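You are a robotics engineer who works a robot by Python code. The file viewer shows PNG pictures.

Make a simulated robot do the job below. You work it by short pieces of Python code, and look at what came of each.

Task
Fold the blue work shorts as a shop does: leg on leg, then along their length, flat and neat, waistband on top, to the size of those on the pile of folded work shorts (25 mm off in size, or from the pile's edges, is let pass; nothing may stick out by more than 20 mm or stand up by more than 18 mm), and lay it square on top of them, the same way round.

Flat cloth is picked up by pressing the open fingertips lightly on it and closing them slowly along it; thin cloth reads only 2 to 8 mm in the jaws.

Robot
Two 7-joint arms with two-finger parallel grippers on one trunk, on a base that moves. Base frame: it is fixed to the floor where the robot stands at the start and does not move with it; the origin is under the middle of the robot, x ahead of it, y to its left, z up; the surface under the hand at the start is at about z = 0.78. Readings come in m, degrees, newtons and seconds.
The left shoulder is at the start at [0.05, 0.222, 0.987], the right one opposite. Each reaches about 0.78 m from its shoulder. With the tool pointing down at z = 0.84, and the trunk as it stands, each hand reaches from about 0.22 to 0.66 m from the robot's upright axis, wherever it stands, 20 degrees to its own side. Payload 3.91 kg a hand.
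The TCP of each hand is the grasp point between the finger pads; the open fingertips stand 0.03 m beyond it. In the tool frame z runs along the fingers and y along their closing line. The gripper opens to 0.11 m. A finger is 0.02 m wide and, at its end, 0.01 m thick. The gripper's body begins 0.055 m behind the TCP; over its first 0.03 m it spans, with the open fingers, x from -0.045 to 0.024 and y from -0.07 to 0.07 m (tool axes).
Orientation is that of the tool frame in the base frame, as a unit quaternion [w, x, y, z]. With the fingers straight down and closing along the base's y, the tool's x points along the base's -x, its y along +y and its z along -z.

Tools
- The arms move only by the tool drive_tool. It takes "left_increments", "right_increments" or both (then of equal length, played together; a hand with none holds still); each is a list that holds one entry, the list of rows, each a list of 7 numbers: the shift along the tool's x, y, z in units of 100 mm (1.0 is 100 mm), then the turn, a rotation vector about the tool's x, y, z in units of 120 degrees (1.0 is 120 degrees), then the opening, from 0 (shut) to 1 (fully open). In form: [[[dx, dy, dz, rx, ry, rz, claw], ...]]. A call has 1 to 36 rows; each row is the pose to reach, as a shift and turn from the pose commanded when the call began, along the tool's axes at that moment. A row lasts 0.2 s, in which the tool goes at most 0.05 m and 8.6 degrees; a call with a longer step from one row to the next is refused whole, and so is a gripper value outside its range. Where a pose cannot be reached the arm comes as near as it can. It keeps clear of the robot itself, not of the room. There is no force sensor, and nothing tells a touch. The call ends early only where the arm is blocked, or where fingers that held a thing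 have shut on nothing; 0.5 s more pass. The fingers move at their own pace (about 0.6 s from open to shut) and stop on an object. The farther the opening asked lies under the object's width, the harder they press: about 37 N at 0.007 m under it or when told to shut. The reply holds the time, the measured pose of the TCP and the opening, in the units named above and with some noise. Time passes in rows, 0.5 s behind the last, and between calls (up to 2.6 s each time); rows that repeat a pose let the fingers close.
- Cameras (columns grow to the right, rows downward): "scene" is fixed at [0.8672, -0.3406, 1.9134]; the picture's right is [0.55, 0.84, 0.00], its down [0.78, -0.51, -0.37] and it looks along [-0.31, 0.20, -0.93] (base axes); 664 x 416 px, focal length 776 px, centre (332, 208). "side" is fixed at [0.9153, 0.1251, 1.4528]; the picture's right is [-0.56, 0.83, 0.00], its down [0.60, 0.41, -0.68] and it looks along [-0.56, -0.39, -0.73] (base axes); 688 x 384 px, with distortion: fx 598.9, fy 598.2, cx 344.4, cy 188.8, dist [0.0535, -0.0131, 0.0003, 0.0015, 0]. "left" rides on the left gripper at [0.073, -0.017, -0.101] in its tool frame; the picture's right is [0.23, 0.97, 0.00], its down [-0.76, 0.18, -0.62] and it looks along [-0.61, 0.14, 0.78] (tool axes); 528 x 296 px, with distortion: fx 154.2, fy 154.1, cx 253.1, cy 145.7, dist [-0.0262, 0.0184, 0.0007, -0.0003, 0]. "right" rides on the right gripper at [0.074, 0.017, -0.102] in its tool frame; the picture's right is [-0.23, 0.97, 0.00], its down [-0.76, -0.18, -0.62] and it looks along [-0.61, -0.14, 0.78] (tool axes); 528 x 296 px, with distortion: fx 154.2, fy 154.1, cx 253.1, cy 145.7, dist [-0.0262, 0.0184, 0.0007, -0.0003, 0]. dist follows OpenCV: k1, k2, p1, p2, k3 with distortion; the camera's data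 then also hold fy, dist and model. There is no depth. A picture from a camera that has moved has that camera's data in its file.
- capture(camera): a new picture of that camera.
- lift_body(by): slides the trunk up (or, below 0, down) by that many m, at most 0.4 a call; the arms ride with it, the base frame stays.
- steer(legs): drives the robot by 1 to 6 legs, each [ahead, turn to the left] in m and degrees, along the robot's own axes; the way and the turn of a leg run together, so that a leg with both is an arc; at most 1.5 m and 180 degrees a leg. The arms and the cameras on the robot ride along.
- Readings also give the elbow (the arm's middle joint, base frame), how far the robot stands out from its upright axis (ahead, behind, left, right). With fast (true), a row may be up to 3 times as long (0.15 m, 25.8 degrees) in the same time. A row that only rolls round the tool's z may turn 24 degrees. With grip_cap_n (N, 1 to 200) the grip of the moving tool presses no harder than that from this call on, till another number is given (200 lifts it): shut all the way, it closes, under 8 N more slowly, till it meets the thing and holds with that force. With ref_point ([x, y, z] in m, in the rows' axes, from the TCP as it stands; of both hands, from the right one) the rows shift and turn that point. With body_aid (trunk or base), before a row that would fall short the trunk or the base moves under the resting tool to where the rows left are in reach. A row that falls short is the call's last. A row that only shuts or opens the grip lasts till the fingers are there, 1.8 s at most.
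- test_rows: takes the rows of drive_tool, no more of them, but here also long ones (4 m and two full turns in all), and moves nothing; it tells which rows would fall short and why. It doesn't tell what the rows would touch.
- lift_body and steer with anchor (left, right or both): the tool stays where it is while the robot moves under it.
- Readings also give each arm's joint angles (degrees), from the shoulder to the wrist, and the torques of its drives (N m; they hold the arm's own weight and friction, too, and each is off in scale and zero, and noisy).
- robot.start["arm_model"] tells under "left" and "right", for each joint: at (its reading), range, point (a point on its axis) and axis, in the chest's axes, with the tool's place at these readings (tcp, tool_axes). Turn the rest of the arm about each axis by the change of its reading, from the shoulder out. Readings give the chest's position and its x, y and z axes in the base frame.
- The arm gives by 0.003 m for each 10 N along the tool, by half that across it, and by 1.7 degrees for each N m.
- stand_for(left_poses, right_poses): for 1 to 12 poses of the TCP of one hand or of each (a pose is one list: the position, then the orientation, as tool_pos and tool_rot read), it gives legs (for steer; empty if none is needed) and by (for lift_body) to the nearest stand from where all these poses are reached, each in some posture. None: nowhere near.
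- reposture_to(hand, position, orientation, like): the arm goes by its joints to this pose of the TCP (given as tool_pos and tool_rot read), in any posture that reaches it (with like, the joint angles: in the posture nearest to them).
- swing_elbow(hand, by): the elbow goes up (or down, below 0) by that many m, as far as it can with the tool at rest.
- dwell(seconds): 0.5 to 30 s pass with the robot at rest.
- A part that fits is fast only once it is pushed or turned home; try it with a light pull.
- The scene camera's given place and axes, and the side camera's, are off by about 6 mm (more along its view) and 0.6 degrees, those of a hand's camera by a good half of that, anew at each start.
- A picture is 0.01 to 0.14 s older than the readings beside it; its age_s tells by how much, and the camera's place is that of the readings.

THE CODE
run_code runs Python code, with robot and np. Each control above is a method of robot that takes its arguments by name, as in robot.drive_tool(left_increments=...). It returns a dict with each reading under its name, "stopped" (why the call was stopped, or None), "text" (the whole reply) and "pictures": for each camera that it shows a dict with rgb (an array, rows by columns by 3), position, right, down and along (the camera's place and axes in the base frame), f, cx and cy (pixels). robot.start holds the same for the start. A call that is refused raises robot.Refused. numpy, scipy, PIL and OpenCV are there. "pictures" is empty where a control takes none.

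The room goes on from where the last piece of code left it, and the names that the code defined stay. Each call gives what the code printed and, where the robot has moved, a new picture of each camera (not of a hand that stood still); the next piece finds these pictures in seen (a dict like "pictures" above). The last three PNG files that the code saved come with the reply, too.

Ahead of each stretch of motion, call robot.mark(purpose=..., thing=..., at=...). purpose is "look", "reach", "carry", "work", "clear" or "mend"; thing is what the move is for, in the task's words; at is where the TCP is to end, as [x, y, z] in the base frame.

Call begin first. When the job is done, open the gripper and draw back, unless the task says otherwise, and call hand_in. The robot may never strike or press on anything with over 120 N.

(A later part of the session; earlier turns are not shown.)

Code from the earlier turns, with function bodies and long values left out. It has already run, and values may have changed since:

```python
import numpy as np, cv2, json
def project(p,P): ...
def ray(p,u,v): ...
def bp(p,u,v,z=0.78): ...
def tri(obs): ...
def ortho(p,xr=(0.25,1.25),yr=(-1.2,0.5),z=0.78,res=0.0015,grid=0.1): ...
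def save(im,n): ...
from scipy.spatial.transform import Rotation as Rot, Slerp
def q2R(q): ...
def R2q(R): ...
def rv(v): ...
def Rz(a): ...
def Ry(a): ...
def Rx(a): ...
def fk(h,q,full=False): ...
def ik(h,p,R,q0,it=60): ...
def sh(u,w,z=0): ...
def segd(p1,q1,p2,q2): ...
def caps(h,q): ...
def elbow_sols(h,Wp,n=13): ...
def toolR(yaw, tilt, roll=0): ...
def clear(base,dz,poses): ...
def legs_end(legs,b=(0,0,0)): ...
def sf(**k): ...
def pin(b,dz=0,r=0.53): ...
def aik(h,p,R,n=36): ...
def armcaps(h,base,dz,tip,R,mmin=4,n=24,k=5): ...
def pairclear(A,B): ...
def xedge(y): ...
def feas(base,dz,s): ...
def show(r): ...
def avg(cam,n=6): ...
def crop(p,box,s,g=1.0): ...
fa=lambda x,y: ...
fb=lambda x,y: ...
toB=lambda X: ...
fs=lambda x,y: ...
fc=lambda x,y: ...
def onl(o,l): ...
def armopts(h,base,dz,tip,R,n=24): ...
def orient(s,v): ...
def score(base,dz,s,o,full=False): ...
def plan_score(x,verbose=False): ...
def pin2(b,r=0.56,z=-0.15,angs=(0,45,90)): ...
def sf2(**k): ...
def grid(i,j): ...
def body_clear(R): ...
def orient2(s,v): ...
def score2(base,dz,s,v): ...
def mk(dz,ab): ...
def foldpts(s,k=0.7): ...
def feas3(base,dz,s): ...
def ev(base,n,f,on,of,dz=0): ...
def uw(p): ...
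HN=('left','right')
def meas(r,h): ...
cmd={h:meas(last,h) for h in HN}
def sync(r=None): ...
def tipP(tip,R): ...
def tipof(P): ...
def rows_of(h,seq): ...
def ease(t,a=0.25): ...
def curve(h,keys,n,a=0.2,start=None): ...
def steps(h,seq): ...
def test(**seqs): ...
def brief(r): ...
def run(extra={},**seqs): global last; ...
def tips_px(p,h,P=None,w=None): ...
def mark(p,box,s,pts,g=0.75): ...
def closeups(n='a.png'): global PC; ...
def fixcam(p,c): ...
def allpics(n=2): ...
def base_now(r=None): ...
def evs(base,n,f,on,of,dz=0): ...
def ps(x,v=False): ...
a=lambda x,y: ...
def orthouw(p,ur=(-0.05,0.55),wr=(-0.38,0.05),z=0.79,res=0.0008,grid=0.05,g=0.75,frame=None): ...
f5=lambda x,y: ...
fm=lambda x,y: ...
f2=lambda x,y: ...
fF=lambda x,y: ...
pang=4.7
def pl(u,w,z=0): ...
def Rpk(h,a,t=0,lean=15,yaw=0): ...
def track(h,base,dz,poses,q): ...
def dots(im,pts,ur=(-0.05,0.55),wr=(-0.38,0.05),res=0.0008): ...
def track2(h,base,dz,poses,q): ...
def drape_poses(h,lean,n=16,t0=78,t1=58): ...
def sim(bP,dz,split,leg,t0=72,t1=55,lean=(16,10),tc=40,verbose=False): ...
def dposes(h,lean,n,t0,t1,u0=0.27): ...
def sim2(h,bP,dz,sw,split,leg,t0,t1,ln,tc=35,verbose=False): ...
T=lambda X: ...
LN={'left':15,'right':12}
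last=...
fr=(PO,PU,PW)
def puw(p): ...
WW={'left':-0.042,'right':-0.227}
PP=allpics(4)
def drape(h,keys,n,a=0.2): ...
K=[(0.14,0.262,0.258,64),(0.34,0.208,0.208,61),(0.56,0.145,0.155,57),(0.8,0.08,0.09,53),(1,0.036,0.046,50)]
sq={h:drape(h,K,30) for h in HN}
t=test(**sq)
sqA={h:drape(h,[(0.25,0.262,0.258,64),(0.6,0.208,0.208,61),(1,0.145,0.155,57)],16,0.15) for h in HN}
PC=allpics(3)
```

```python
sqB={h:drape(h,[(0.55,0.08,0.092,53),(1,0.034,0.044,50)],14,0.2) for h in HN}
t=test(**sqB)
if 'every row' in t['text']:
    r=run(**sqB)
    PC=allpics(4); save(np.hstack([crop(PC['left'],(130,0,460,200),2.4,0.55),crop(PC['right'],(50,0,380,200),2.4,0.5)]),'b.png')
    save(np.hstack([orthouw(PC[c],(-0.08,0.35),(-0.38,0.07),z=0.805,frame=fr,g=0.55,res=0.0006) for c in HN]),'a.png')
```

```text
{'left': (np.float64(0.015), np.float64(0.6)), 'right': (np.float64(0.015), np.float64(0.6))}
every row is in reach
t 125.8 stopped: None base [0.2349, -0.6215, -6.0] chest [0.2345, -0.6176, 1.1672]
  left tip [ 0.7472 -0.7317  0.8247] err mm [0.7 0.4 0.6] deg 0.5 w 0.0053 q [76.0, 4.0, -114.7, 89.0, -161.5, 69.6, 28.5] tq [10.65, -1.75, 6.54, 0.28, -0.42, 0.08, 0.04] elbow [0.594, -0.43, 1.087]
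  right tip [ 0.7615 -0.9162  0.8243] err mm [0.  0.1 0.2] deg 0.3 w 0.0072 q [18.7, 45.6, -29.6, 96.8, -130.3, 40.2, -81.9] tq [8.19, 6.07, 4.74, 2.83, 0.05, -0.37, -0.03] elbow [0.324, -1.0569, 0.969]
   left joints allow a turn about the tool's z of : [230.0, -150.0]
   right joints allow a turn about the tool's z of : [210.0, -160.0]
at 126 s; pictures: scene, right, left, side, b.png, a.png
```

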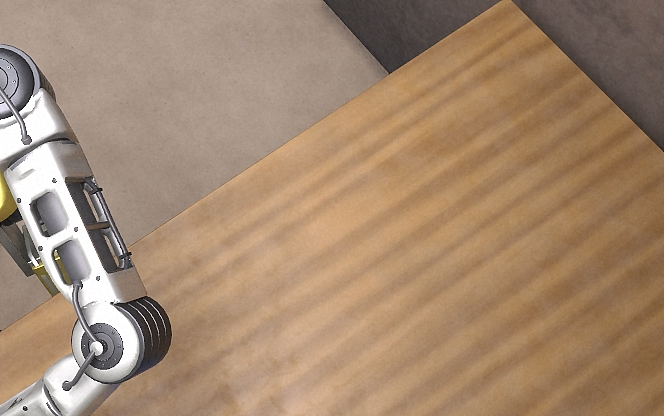

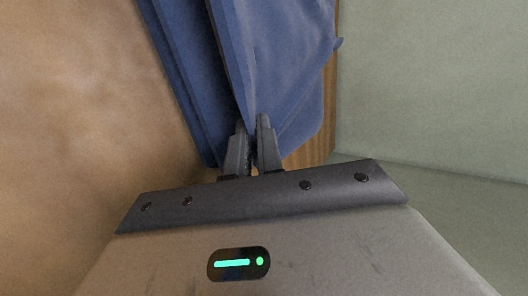

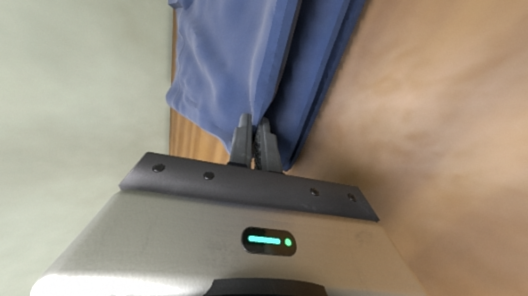

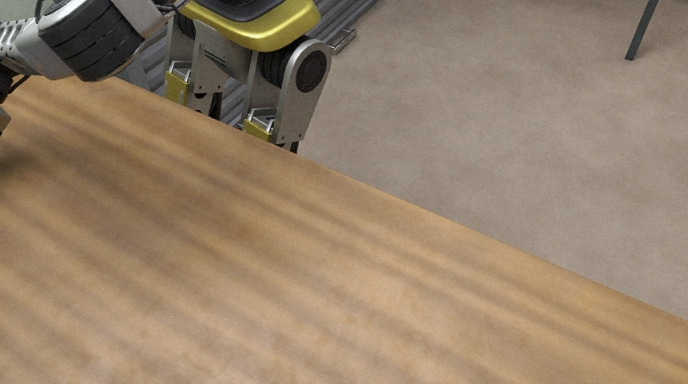

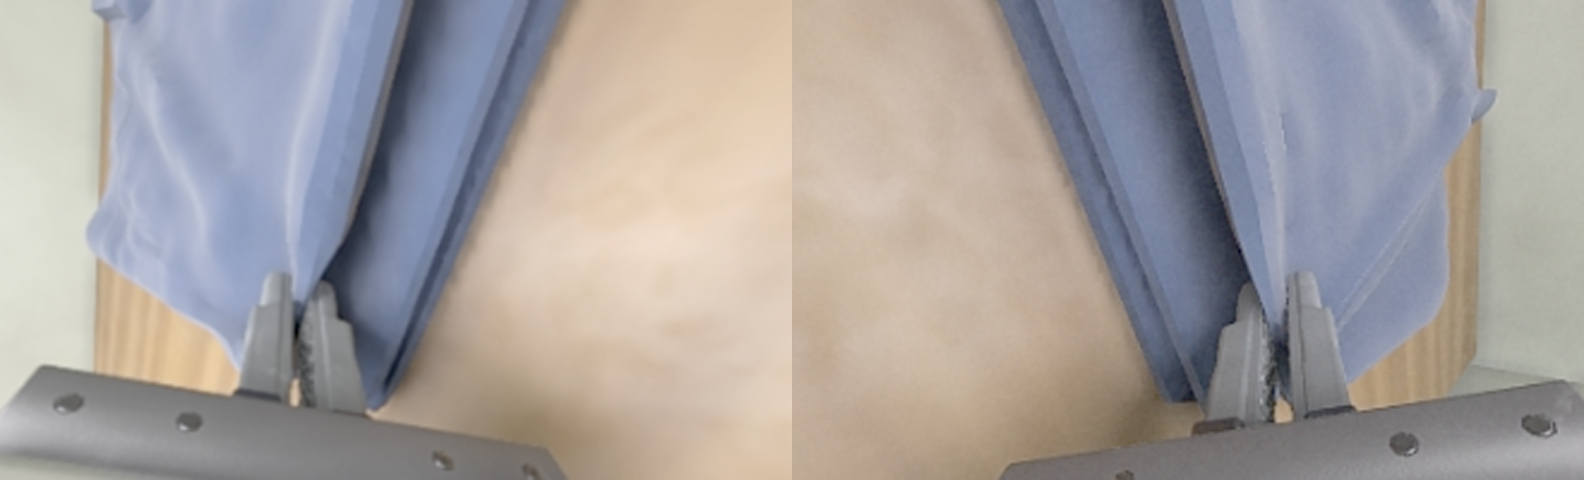

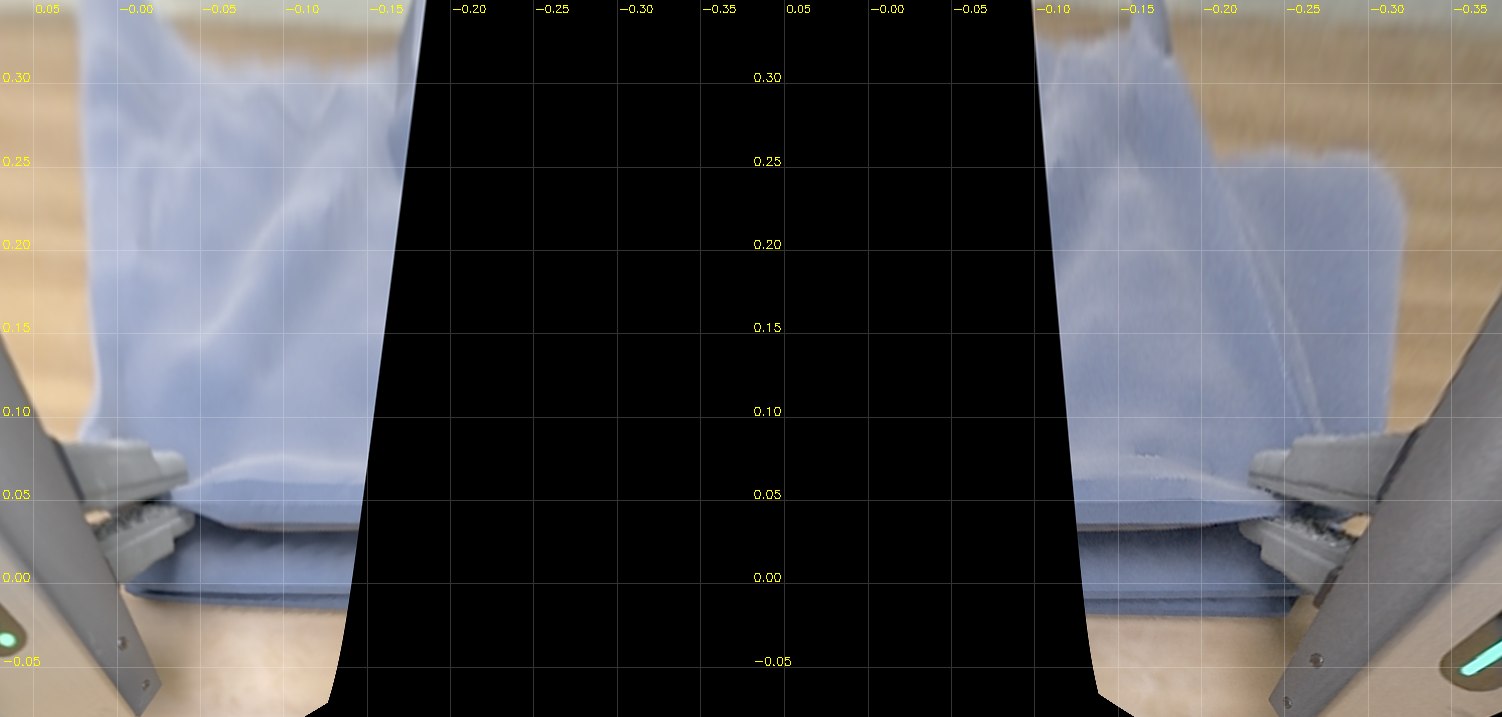

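```python
PD=PC
for h in HN: print(h,puw(PD[h]['position']))
X,r_=tri([(PD['left'],173.2,3.5),(PD['right'],340.5,37.5)]); print('waist corner top',puw(X),r_)
for z in (0.815,0.825,0.835,0.845):
    print(z,'waist mid',puw(bp(PD['left'],177,45,z)),'loop',puw(bp(PD['left'],166,97,z)),'hem corner',puw(bp(PD['right'],322,128,z)),'apex',puw(bp(PD['left'],297,20,z)),puw(bp(PD['right'],213,45,z)))
save(np.hstack([crop(PD['left'],(155,0,265,165),6,0.7),crop(PD['right'],(245,0,355,165),6,0.6)]),'b.png')
```

```text
left [-0.0656 -0.0791  0.1502]
right [-0.0658 -0.1827  0.1502]
waist corner top [ 0.2771 -0.1642  0.0461] [array([-3.2, -1.6]), array([-2.9,  0.6])]
0.815 waist mid [ 0.2755 -0.1068  0.035 ] loop [0.3385 0.0005 0.035 ] hem corner [ 0.2236 -0.313   0.035 ] apex [ 0.0238 -0.1275  0.035 ] [ 0.0203 -0.1578  0.035 ]
0.825 waist mid [ 0.2459 -0.1044  0.045 ] loop [ 0.3035 -0.0064  0.045 ] hem corner [ 0.1985 -0.3017  0.045 ] apex [ 0.016  -0.1233  0.045 ] [ 0.0128 -0.1599  0.045 ]
0.835 waist mid [ 0.2163 -0.102   0.055 ] loop [ 0.2684 -0.0133  0.055 ] hem corner [ 0.1734 -0.2904  0.055 ] apex [ 0.0083 -0.1191  0.055 ] [ 0.0054 -0.1621  0.055 ]
0.845 waist mid [ 0.1867 -0.0996  0.065 ] loop [ 0.2333 -0.0202  0.065 ] hem corner [ 0.1482 -0.2791  0.065 ] apex [ 0.0005 -0.1149  0.065 ] [-0.0021 -0.1643  0.065 ]
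at 126 s; pictures: b.png
```

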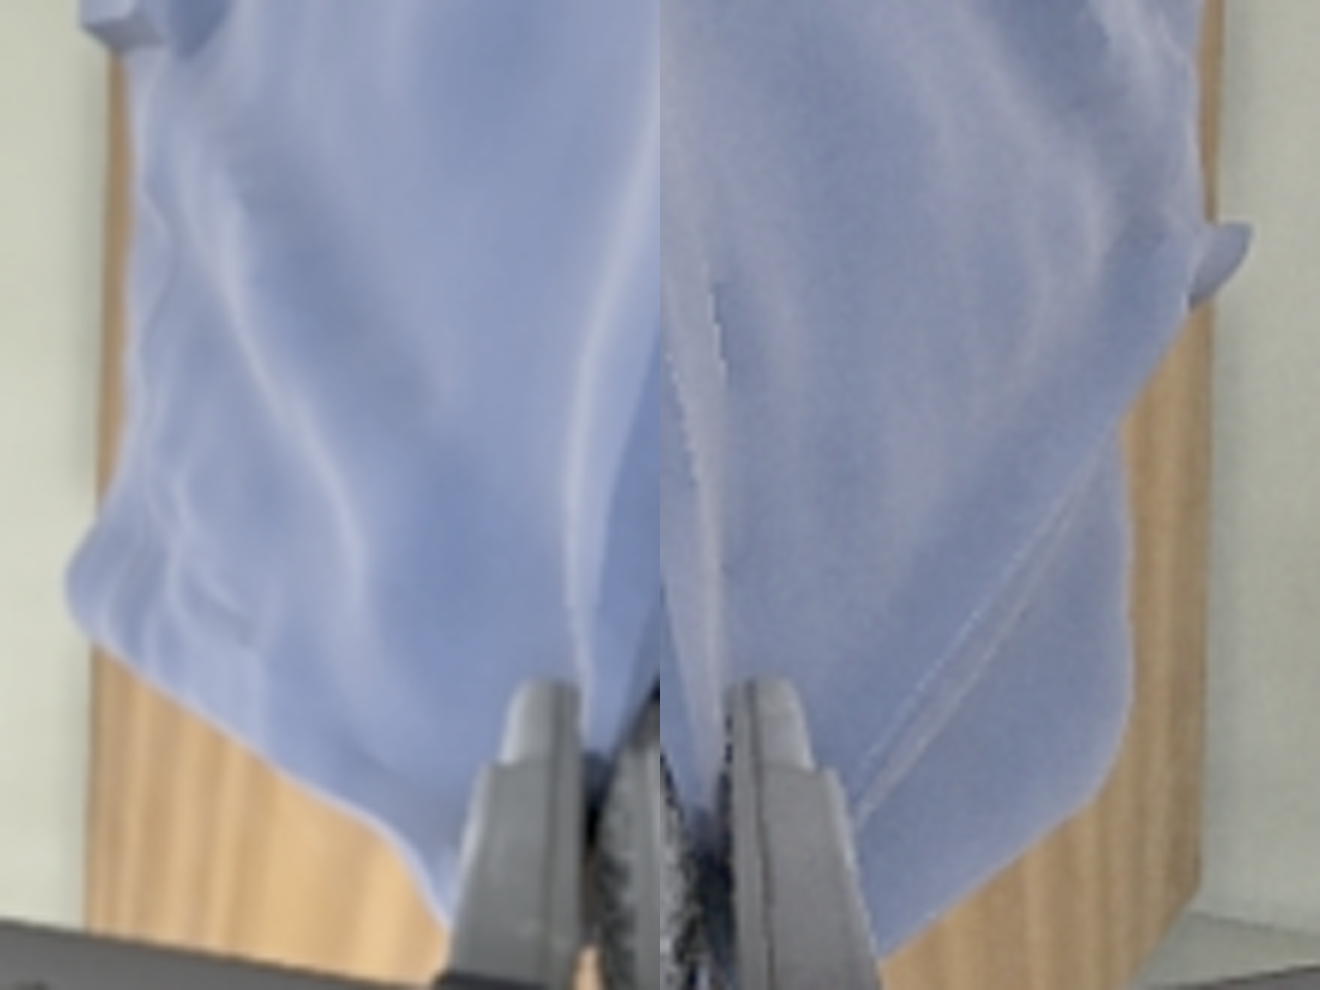

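```python
sq={h:curve(h,[(0.22,pl(0.026,WW[h],0.043),Rpk(h,pang,50,LN[h]),0),(0.45,pl(0.025,WW[h],0.044),Rpk(h,pang,50,LN[h]),0.25),(0.75,pl(-0.012,WW[h],0.056),Rpk(h,pang,46,LN[h]),0.27),(1,pl(-0.04,WW[h],0.085),Rpk(h,pang,40,LN[h]),0.3)],16,0.1) for h in HN}
for h in HN:
    o,q=track2(h,base_now(),0.18,[(tipof(s),s[1]) for s in sq[h]],np.array(last[h+'_joint angles'])); print(h,o[-1],min(x[1][1] for x in o))
t=test(**sq)
if 'every row' in t['text']:
    robot.mark(purpose='clear',thing='folded blue work shorts on the pile',at=[float(x) for x in sq['right'][-1][0]])
    r=run(**sq)
    PC=allpics(4); PE=PC; save(np.hstack([crop(PC['left'],(130,0,400,170),3,0.6),crop(PC['right'],(100,0,370,170),3,0.5)]),'b.png')
```

```text
left ([80, 5, -108, 104, -148, 79, 28], [0.6, -0.42, 1.11], 16, np.float64(0.0)) -0.43
right ([14, 58, -24, 114, -125, 54, -71], [0.29, -1.1, 1.01], 30, np.float64(0.0)) -1.1
{'left': (np.float64(0.012), np.float64(1.7)), 'right': (np.float64(0.012), np.float64(1.7))}
every row is in reach
t 130.2 stopped: None base [0.2349, -0.6215, -6.0] chest [0.2345, -0.6176, 1.1664]
  left tip [ 0.6726 -0.7378  0.8655] err mm [0.  0.3 0.5] deg 0.2 w 0.0312 q [80.5, 5.3, -108.1, 104.1, -147.6, 78.7, 27.9] tq [10.73, -1.52, 7.6, 0.41, -0.82, -0.07, 0.07] elbow [0.6, -0.424, 1.111]
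  right tip [ 0.6883 -0.9222  0.8648] err mm [ 0.6  0.3 -0.2] deg 0.1 w 0.0314 q [14.0, 58.2, -24.7, 114.4, -125.0, 54.2, -70.5] tq [7.1, 6.0, 5.16, 2.58, -0.05, -0.52, -0.04] elbow [0.291, -1.097, 1.012]
   left joints allow a turn about the tool's z of : [160.0, -160.0]
   right joints allow a turn about the tool's z of : [260.0, -110.0]
at 130 s; pictures: scene, right, left, side, b.png
```

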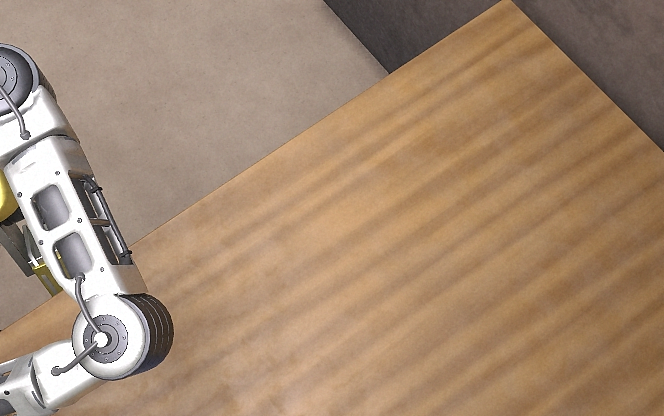

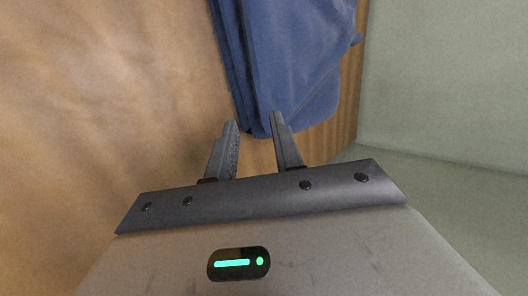

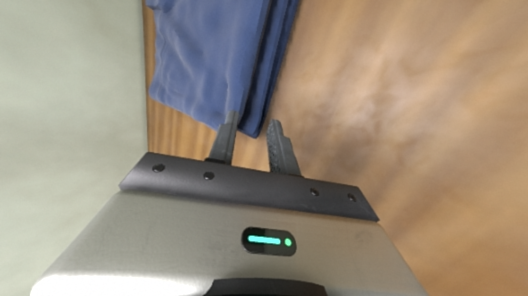

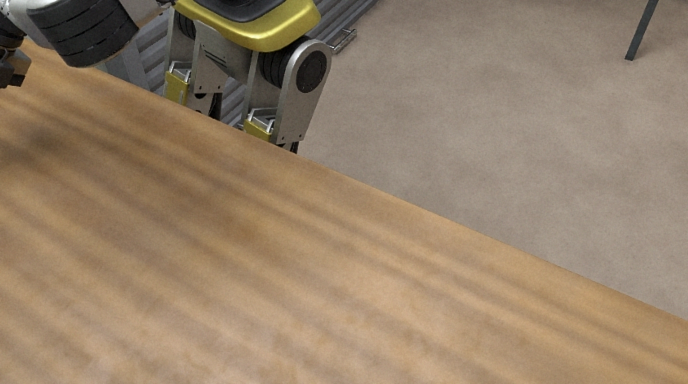

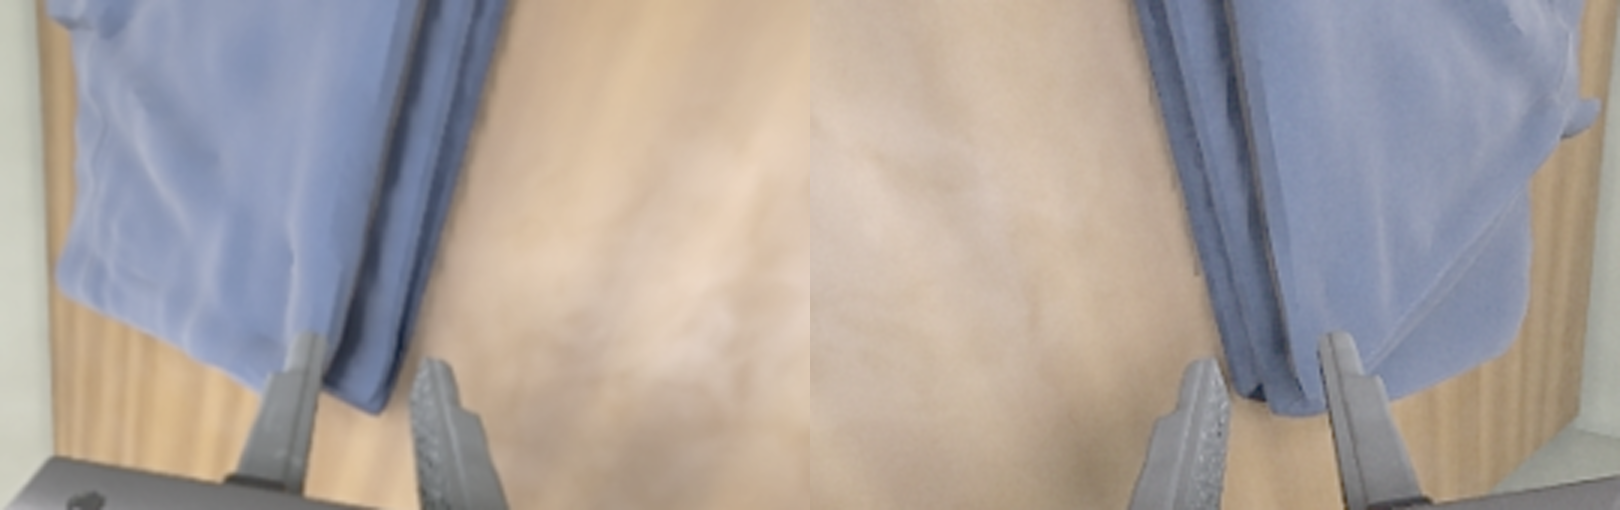

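```python
sq={'left':curve('left',[(0.4,pl(0.03,-0.045,0.16),Rpk('left',pang,34,23),0.7),(1,pl(0.17,-0.05,0.20),Rpk('left',pang,22,35),1.0)],14,0.25),
    'right':curve('right',[(0.4,pl(0.04,-0.225,0.15),Rpk('right',pang,38,12),0.7),(1,pl(0.19,-0.225,0.18),Rpk('right',pang,35,16),1.0)],14,0.25)}
for h in HN:
    o,q=track2(h,base_now(),0.18,[(tipof(s),s[1]) for s in sq[h]],np.array(last[h+'_joint angles'])); print(h,o[-1],min(x[1][1] for x in o),min(x[2] for x in o))
ey=min(x[1][1] for x in o)
t=test(**sq)
if 'every row' in t['text'] and ey>=-1.105:
    robot.mark(purpose='look',thing='folded blue work shorts on the pile: size, edges, flatness',at=[float(x) for x in sq['left'][-1][0]])
    r=run(**sq)
    PC=allpics(6); PT=PC
    save(np.hstack([orthouw(PC[c],(-0.06,0.34),(-0.36,0.06),z=0.815,frame=fr,g=0.6,res=0.00055) for c in HN]),'a.png')
    save(np.vstack([crop(PC['left'],(130,0,400,190),4,0.7),crop(PC['right'],(110,0,380,190),4,0.55)]),'b.png')
```

```text
left ([86, 10, -86, 55, -90, 50, -44], [0.61, -0.4, 1.15], 33, np.float64(0.0)) -0.42 17
right ([69, 21, -36, 45, -119, 70, -99], [0.52, -0.97, 1.08], 43, np.float64(0.0)) -1.1 30
{'left': (np.float64(0.025), np.float64(2.7)), 'right': (np.float64(0.025), np.float64(0.8))}
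every row is in reach
t 133.5 stopped: None base [0.2349, -0.6215, -6.0] chest [0.2344, -0.6176, 1.1672]
  left tip [ 0.8825 -0.7293  0.98  ] err mm [-0.1 -0.4  0. ] deg 0.2 w 0.11 q [84.8, 10.2, -83.8, 54.7, -91.6, 51.1, -44.0] tq [15.14, -0.33, 6.95, 0.68, -0.18, -0.98, 0.1] elbow [0.605, -0.401, 1.143]
  right tip [ 0.9172 -0.9011  0.9602] err mm [0.2 0.6 0.1] deg 0.3 w 0.11 q [68.6, 21.4, -37.0, 45.4, -118.3, 69.8, -98.5] tq [15.13, 1.48, 3.28, 3.72, 0.26, -0.53, 0.01] elbow [0.517, -0.969, 1.079]
   left joints allow a turn about the tool's z of : [120.0, -210.0]
   right joints allow a turn about the tool's z of : [280.0, -70.0]
at 133 s; pictures: scene, right, left, side, a.png, b.png
```

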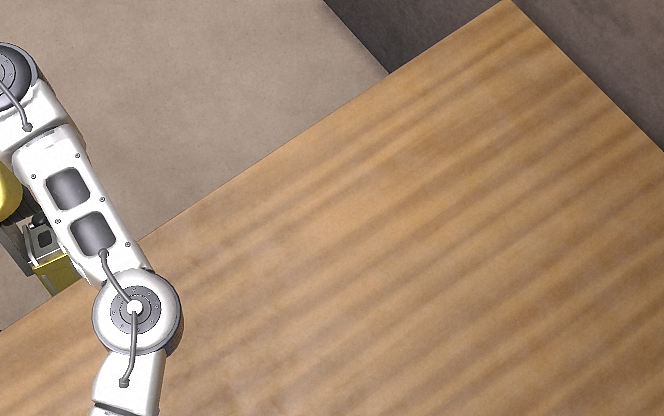

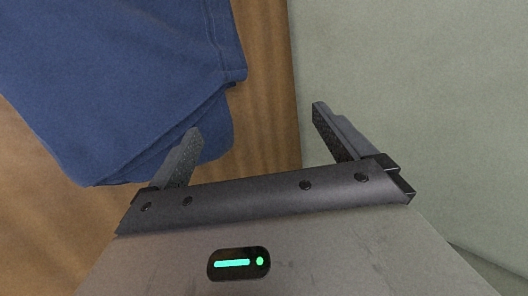

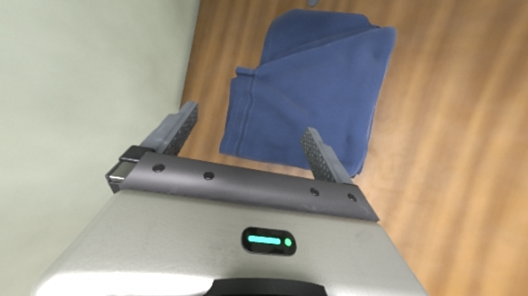

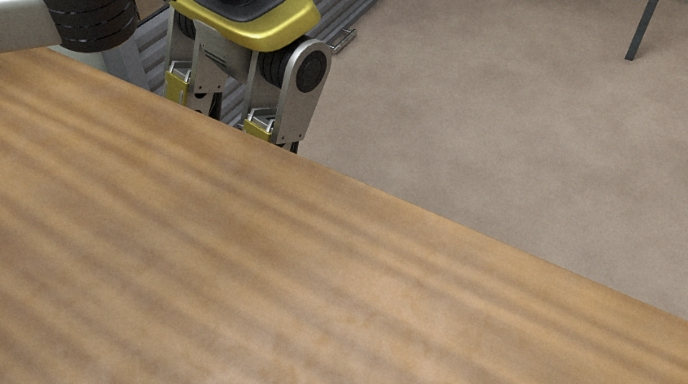

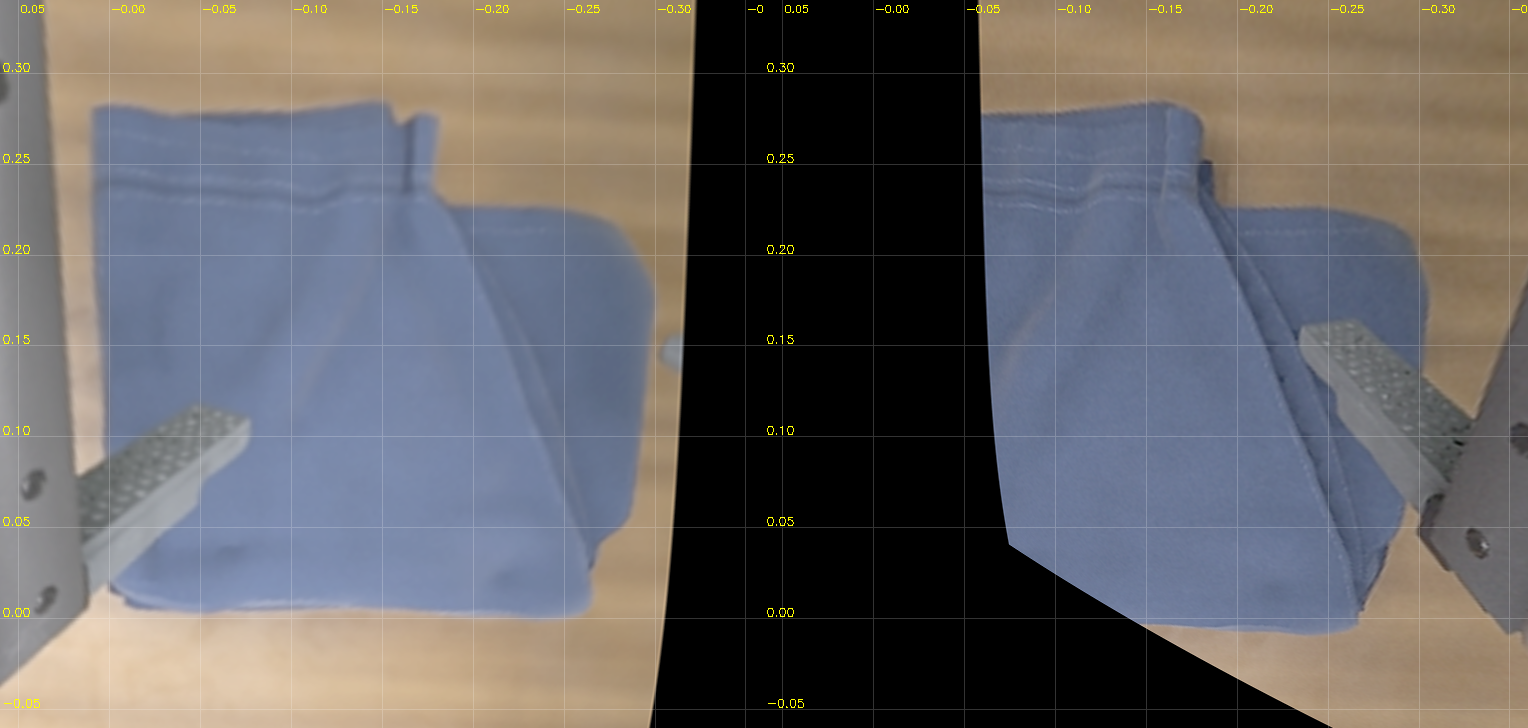

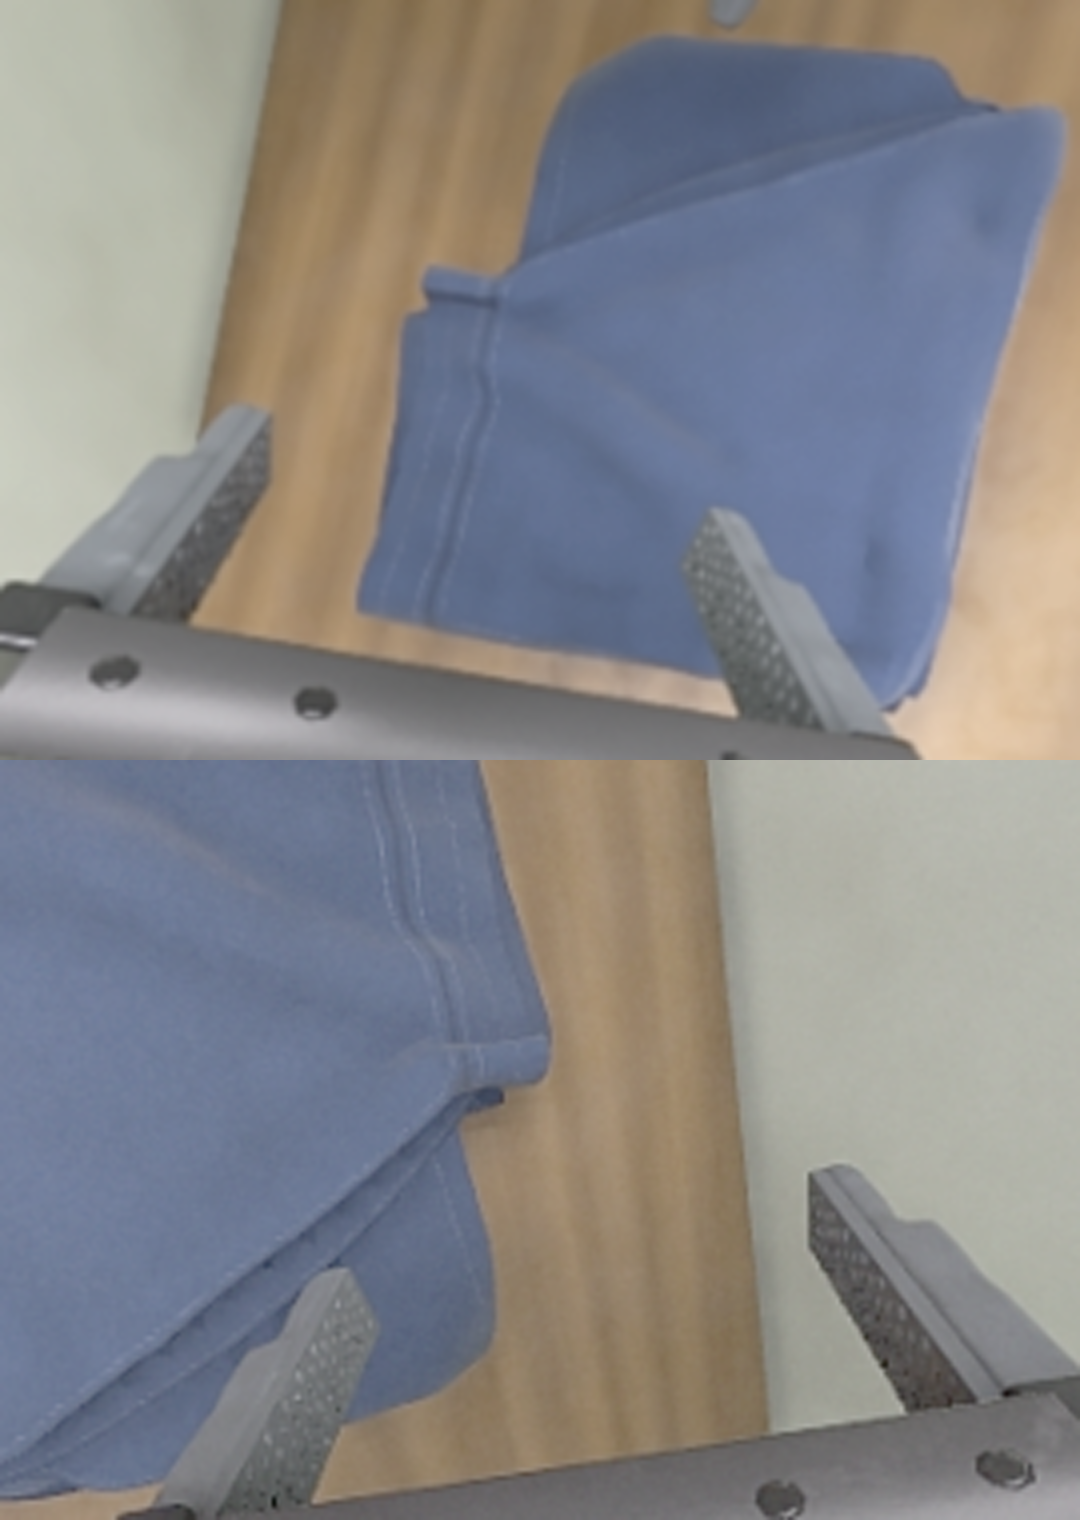

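```python
for n,Pz in (('PE',PE),('PT',PT)):
    for h in HN: print(n,h,puw(Pz[h]['position']))
def enh(im):
    g=cv2.cvtColor(im,cv2.COLOR_RGB2GRAY).astype(np.float32); m=g>1
    b=cv2.GaussianBlur(g*m,(0,0),25)/np.maximum(cv2.GaussianBlur(m.astype(np.float32),(0,0),25),1e-3)
    return np.clip(im.astype(np.float32)+(2.5*(g-b)*m)[...,None],0,255).astype(np.uint8)
rows=[]
for Pz in (PE,PT):
    rows.append(np.hstack([enh(orthouw(Pz[c],(-0.04,0.36),(-0.34,0.04),z=0.815,frame=fr,g=0.6,res=0.0006,grid=0.02*5)) for c in HN]))
save(np.vstack(rows),'a.png')
save(np.hstack([enh(crop(PE['left'],(138,0,278,145),6,0.7)),enh(crop(PE['right'],(230,0,370,145),6,0.6))]),'b.png')
```

```text
PE left [-0.12   -0.079   0.2074]
PE right [-0.1191 -0.1823  0.2064]
PT left [ 0.1303 -0.036   0.3445]
PT right [ 0.1196 -0.1899  0.3102]
at 133 s; pictures: a.png, b.png
```

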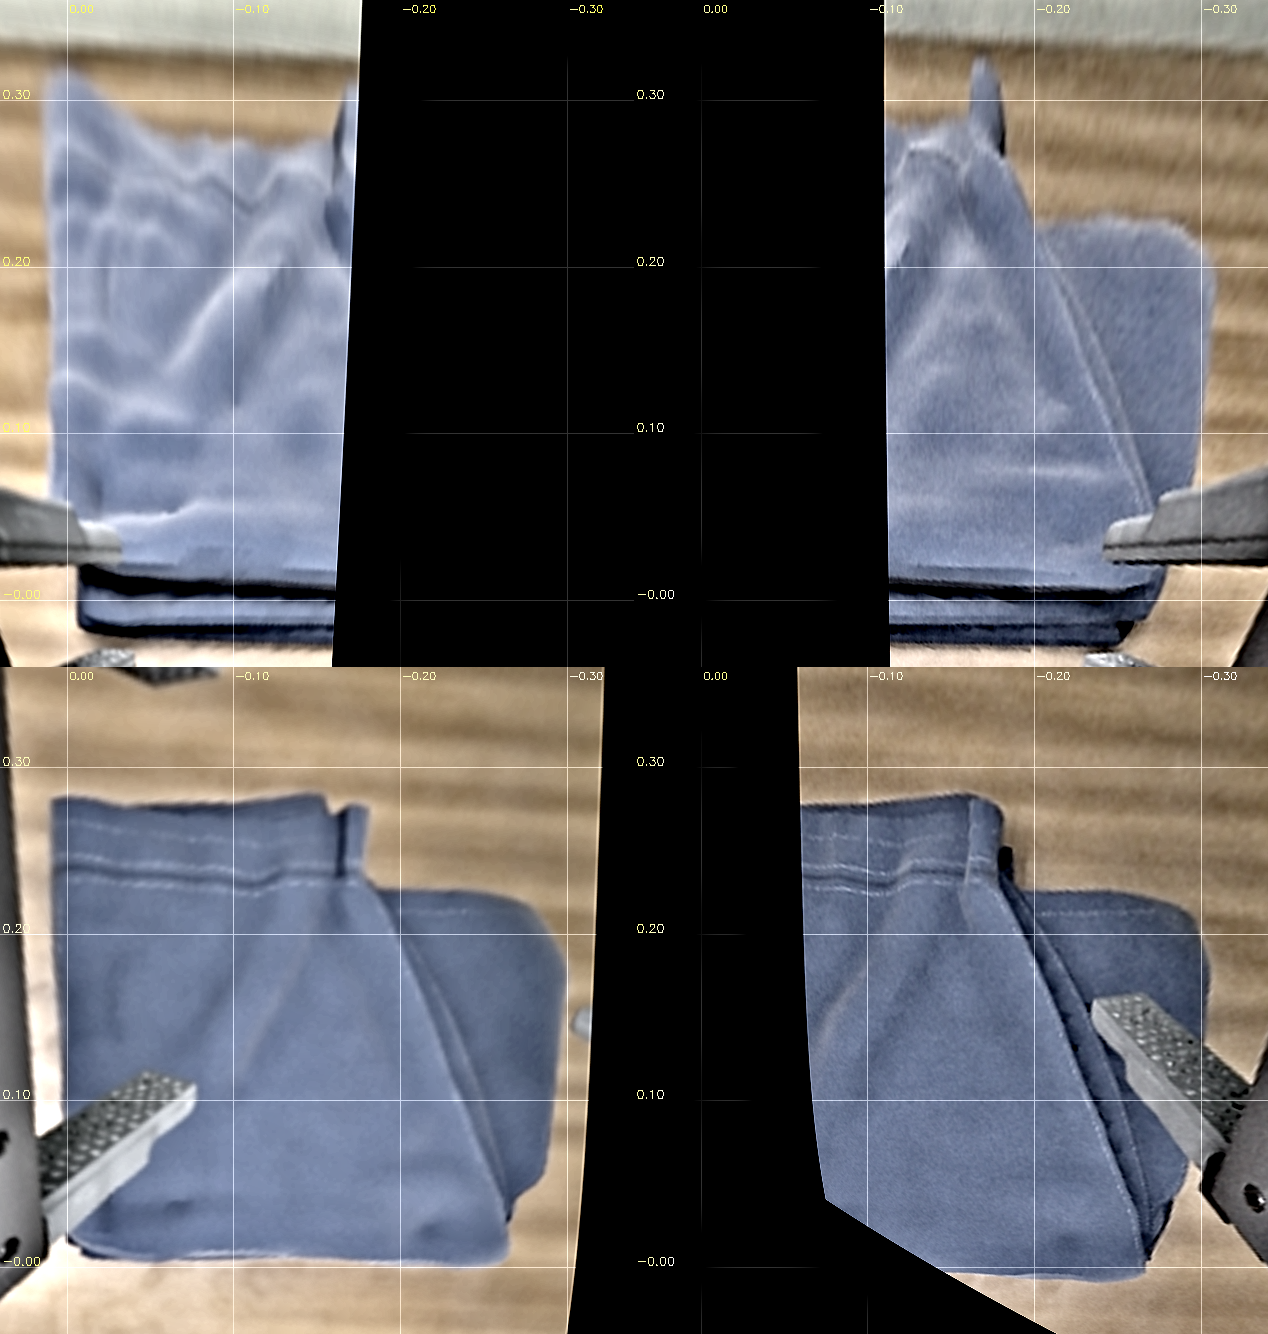

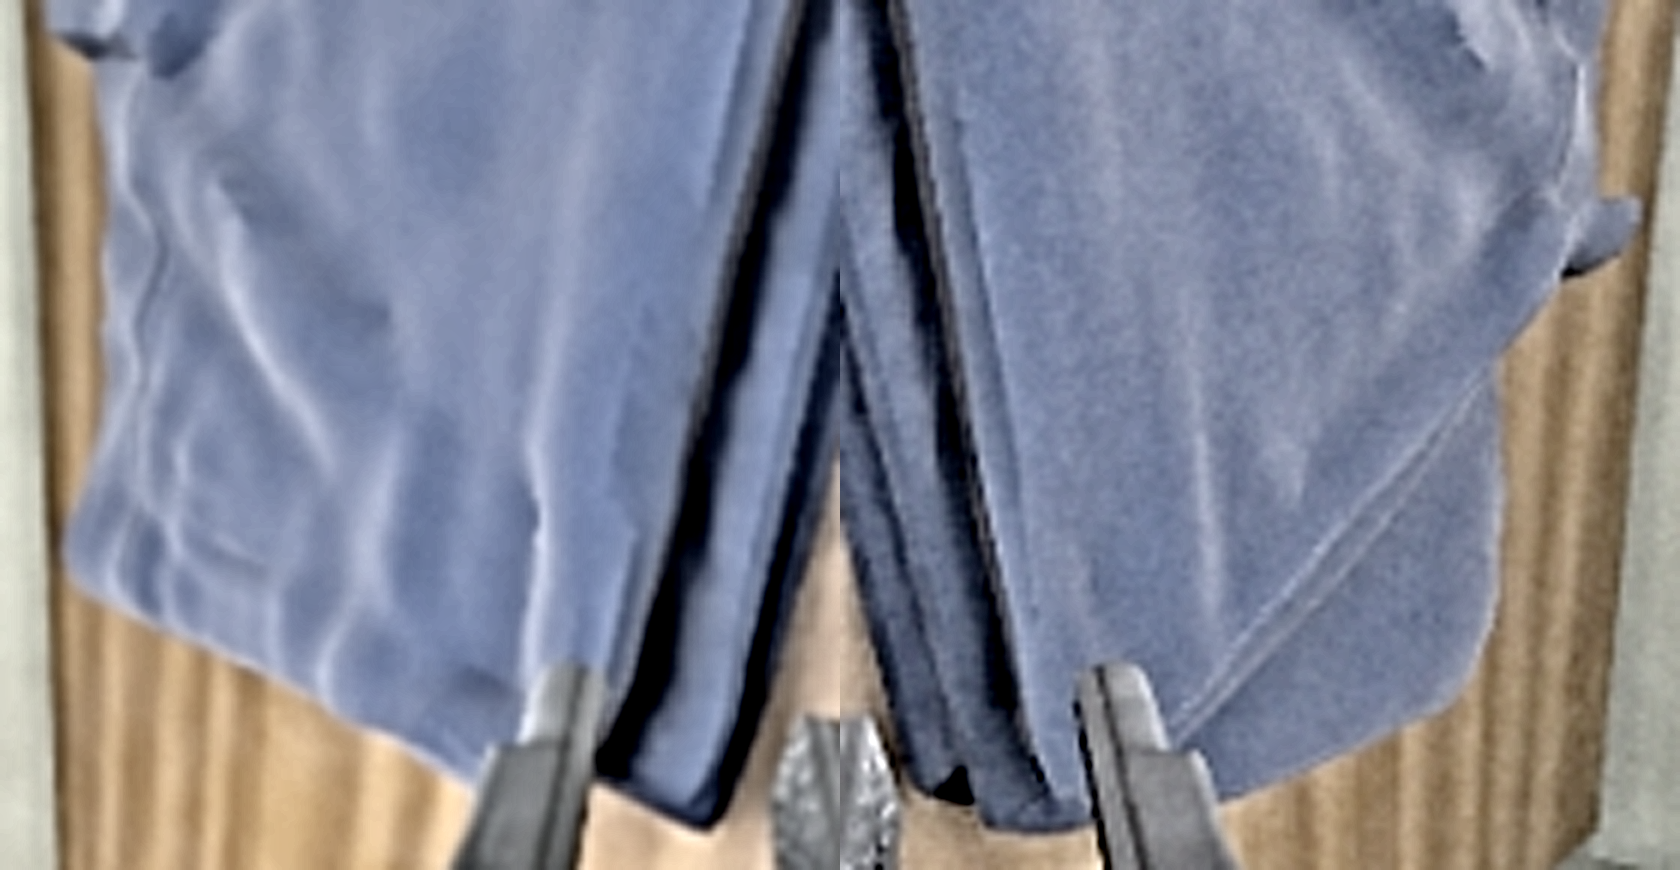

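```python
LN={'left':10,'right':11}; WW={'left':-0.045,'right':-0.228}
TT=57; g0=0.36
def Rg(h,t=TT): return Rpk(h,pang,t,LN[h])
def lowpt(tip,R,g):
    w=g*0.11/2
    P=np.array([[x,y,0] for x in(-0.01,0.01) for y in(-w-0.01,-w,w,w+0.01)])@R.T+tip
    return P
for h in HN:
    P=lowpt(pl(-0.008,WW[h],0.05),Rg(h),g0); print(h,[puw(p).tolist() for p in P[np.argsort(P[:,2])][:4]],'body',round(0.05+body_clear(Rg(h)),3))
sq={h:curve(h,[(0.55,pl(0.03,WW[h],0.125),Slerp([0,1],Rot.from_matrix([cmd[h][1],Rg(h)]))(0.6).as_matrix(),0.55),(0.85,pl(-0.012,WW[h],0.07),Rg(h,TT-2),g0),(1,pl(-0.008,WW[h],0.051),Rg(h),g0)],16,0.2) for h in HN}
for h in HN:
    o,q=track2(h,base_now(),0.18,[(tipof(s),s[1]) for s in sq[h]]+[(pl(0.04,WW[h],0.046),Rg(h))],np.array(last[h+'_joint angles'])); print(h,o[-2],o[-1],min(x[1][1] for x in o),min(x[2] for x in o))
t=test(**sq)
```

```text
left [[-0.0228, -0.0352, 0.0241], [-0.0257, -0.0548, 0.026], [-0.0173, -0.0352, 0.0324], [-0.0202, -0.0548, 0.0343]] body 0.033
right [[-0.0226, -0.2378, 0.024], [-0.0258, -0.2182, 0.026], [-0.0172, -0.2378, 0.0324], [-0.0204, -0.2182, 0.0344]] body 0.032
left ([76, -4, -120, 92, -162, 85, 36], [0.59, -0.47, 1.09], 2, np.float64(0.0)) ([77, -3, -120, 84, -162, 76, 33], [0.59, -0.46, 1.09], 2, np.float64(0.0)) -0.47 2
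right ([5, 51, -24, 107, -139, 30, -75], [0.27, -1.07, 0.97], 25, np.float64(0.0)) ([16, 45, -30, 97, -136, 31, -80], [0.31, -1.06, 0.96], 28, np.float64(0.0)) -1.08 25
{'left': (np.float64(0.026), np.float64(4.0)), 'right': (np.float64(0.028), np.float64(1.9))}
every row is in reach
at 133 s; pictures: scene, side
```

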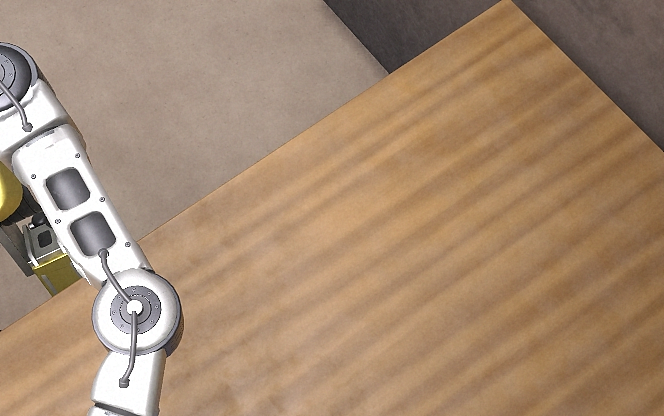

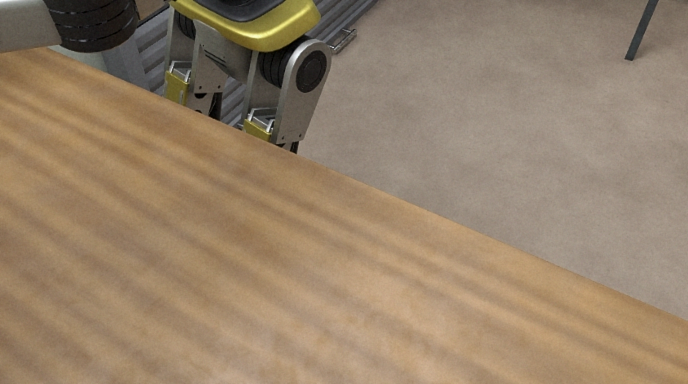

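```python
robot.mark(purpose='mend',thing='folded blue work shorts: draw them square onto the pile',at=[float(x) for x in sq['right'][-1][0]])
r=run(**sq)
PG=allpics(5)
save(np.hstack([crop(PG['left'],(150,0,370,190),3.6,0.65),crop(PG['right'],(140,0,360,190),3.6,0.55)]),'b.png')
save(np.vstack([np.hstack([enh(orthouw(Pz[c],(-0.06,0.12),(-0.34,0.04),z=0.815,frame=fr,g=0.6,res=0.0005,grid=0.02)) for c in HN]) for Pz in (PG,PE,PT)]),'a.png')
for h in HN: print(puw(PG[h]['position']))
```

```text
t 137.0 stopped: None base [0.2349, -0.6215, -6.0] chest [0.2344, -0.6176, 1.1672]
  left tip [ 0.7043 -0.7381  0.831 ] err mm [-0.3  0.4  0.1] deg 0.3 w 0.039 q [77.5, -4.6, -121.0, 91.7, -160.8, 84.4, 37.3] tq [10.57, -1.35, 6.9, -0.08, -0.97, 0.19, 0.09] elbow [0.588, -0.473, 1.093]
  right tip [ 0.7206 -0.9204  0.8308] err mm [ 0.9  0.4 -0.1] deg 0.3 w 0.0396 q [4.5, 49.7, -22.8, 106.7, -138.7, 30.9, -75.9] tq [6.0, 6.54, 4.85, 3.51, 0.08, -0.86, -0.03] elbow [0.271, -1.068, 0.971]
   left joints allow a turn about the tool's z of : [230.0, -130.0]
   right joints allow a turn about the tool's z of : [170.0, -140.0]
[-0.1163 -0.0945  0.1428]
[-0.1177 -0.1808  0.144 ]
at 137 s; pictures: scene, right, left, side, b.png, a.png
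```

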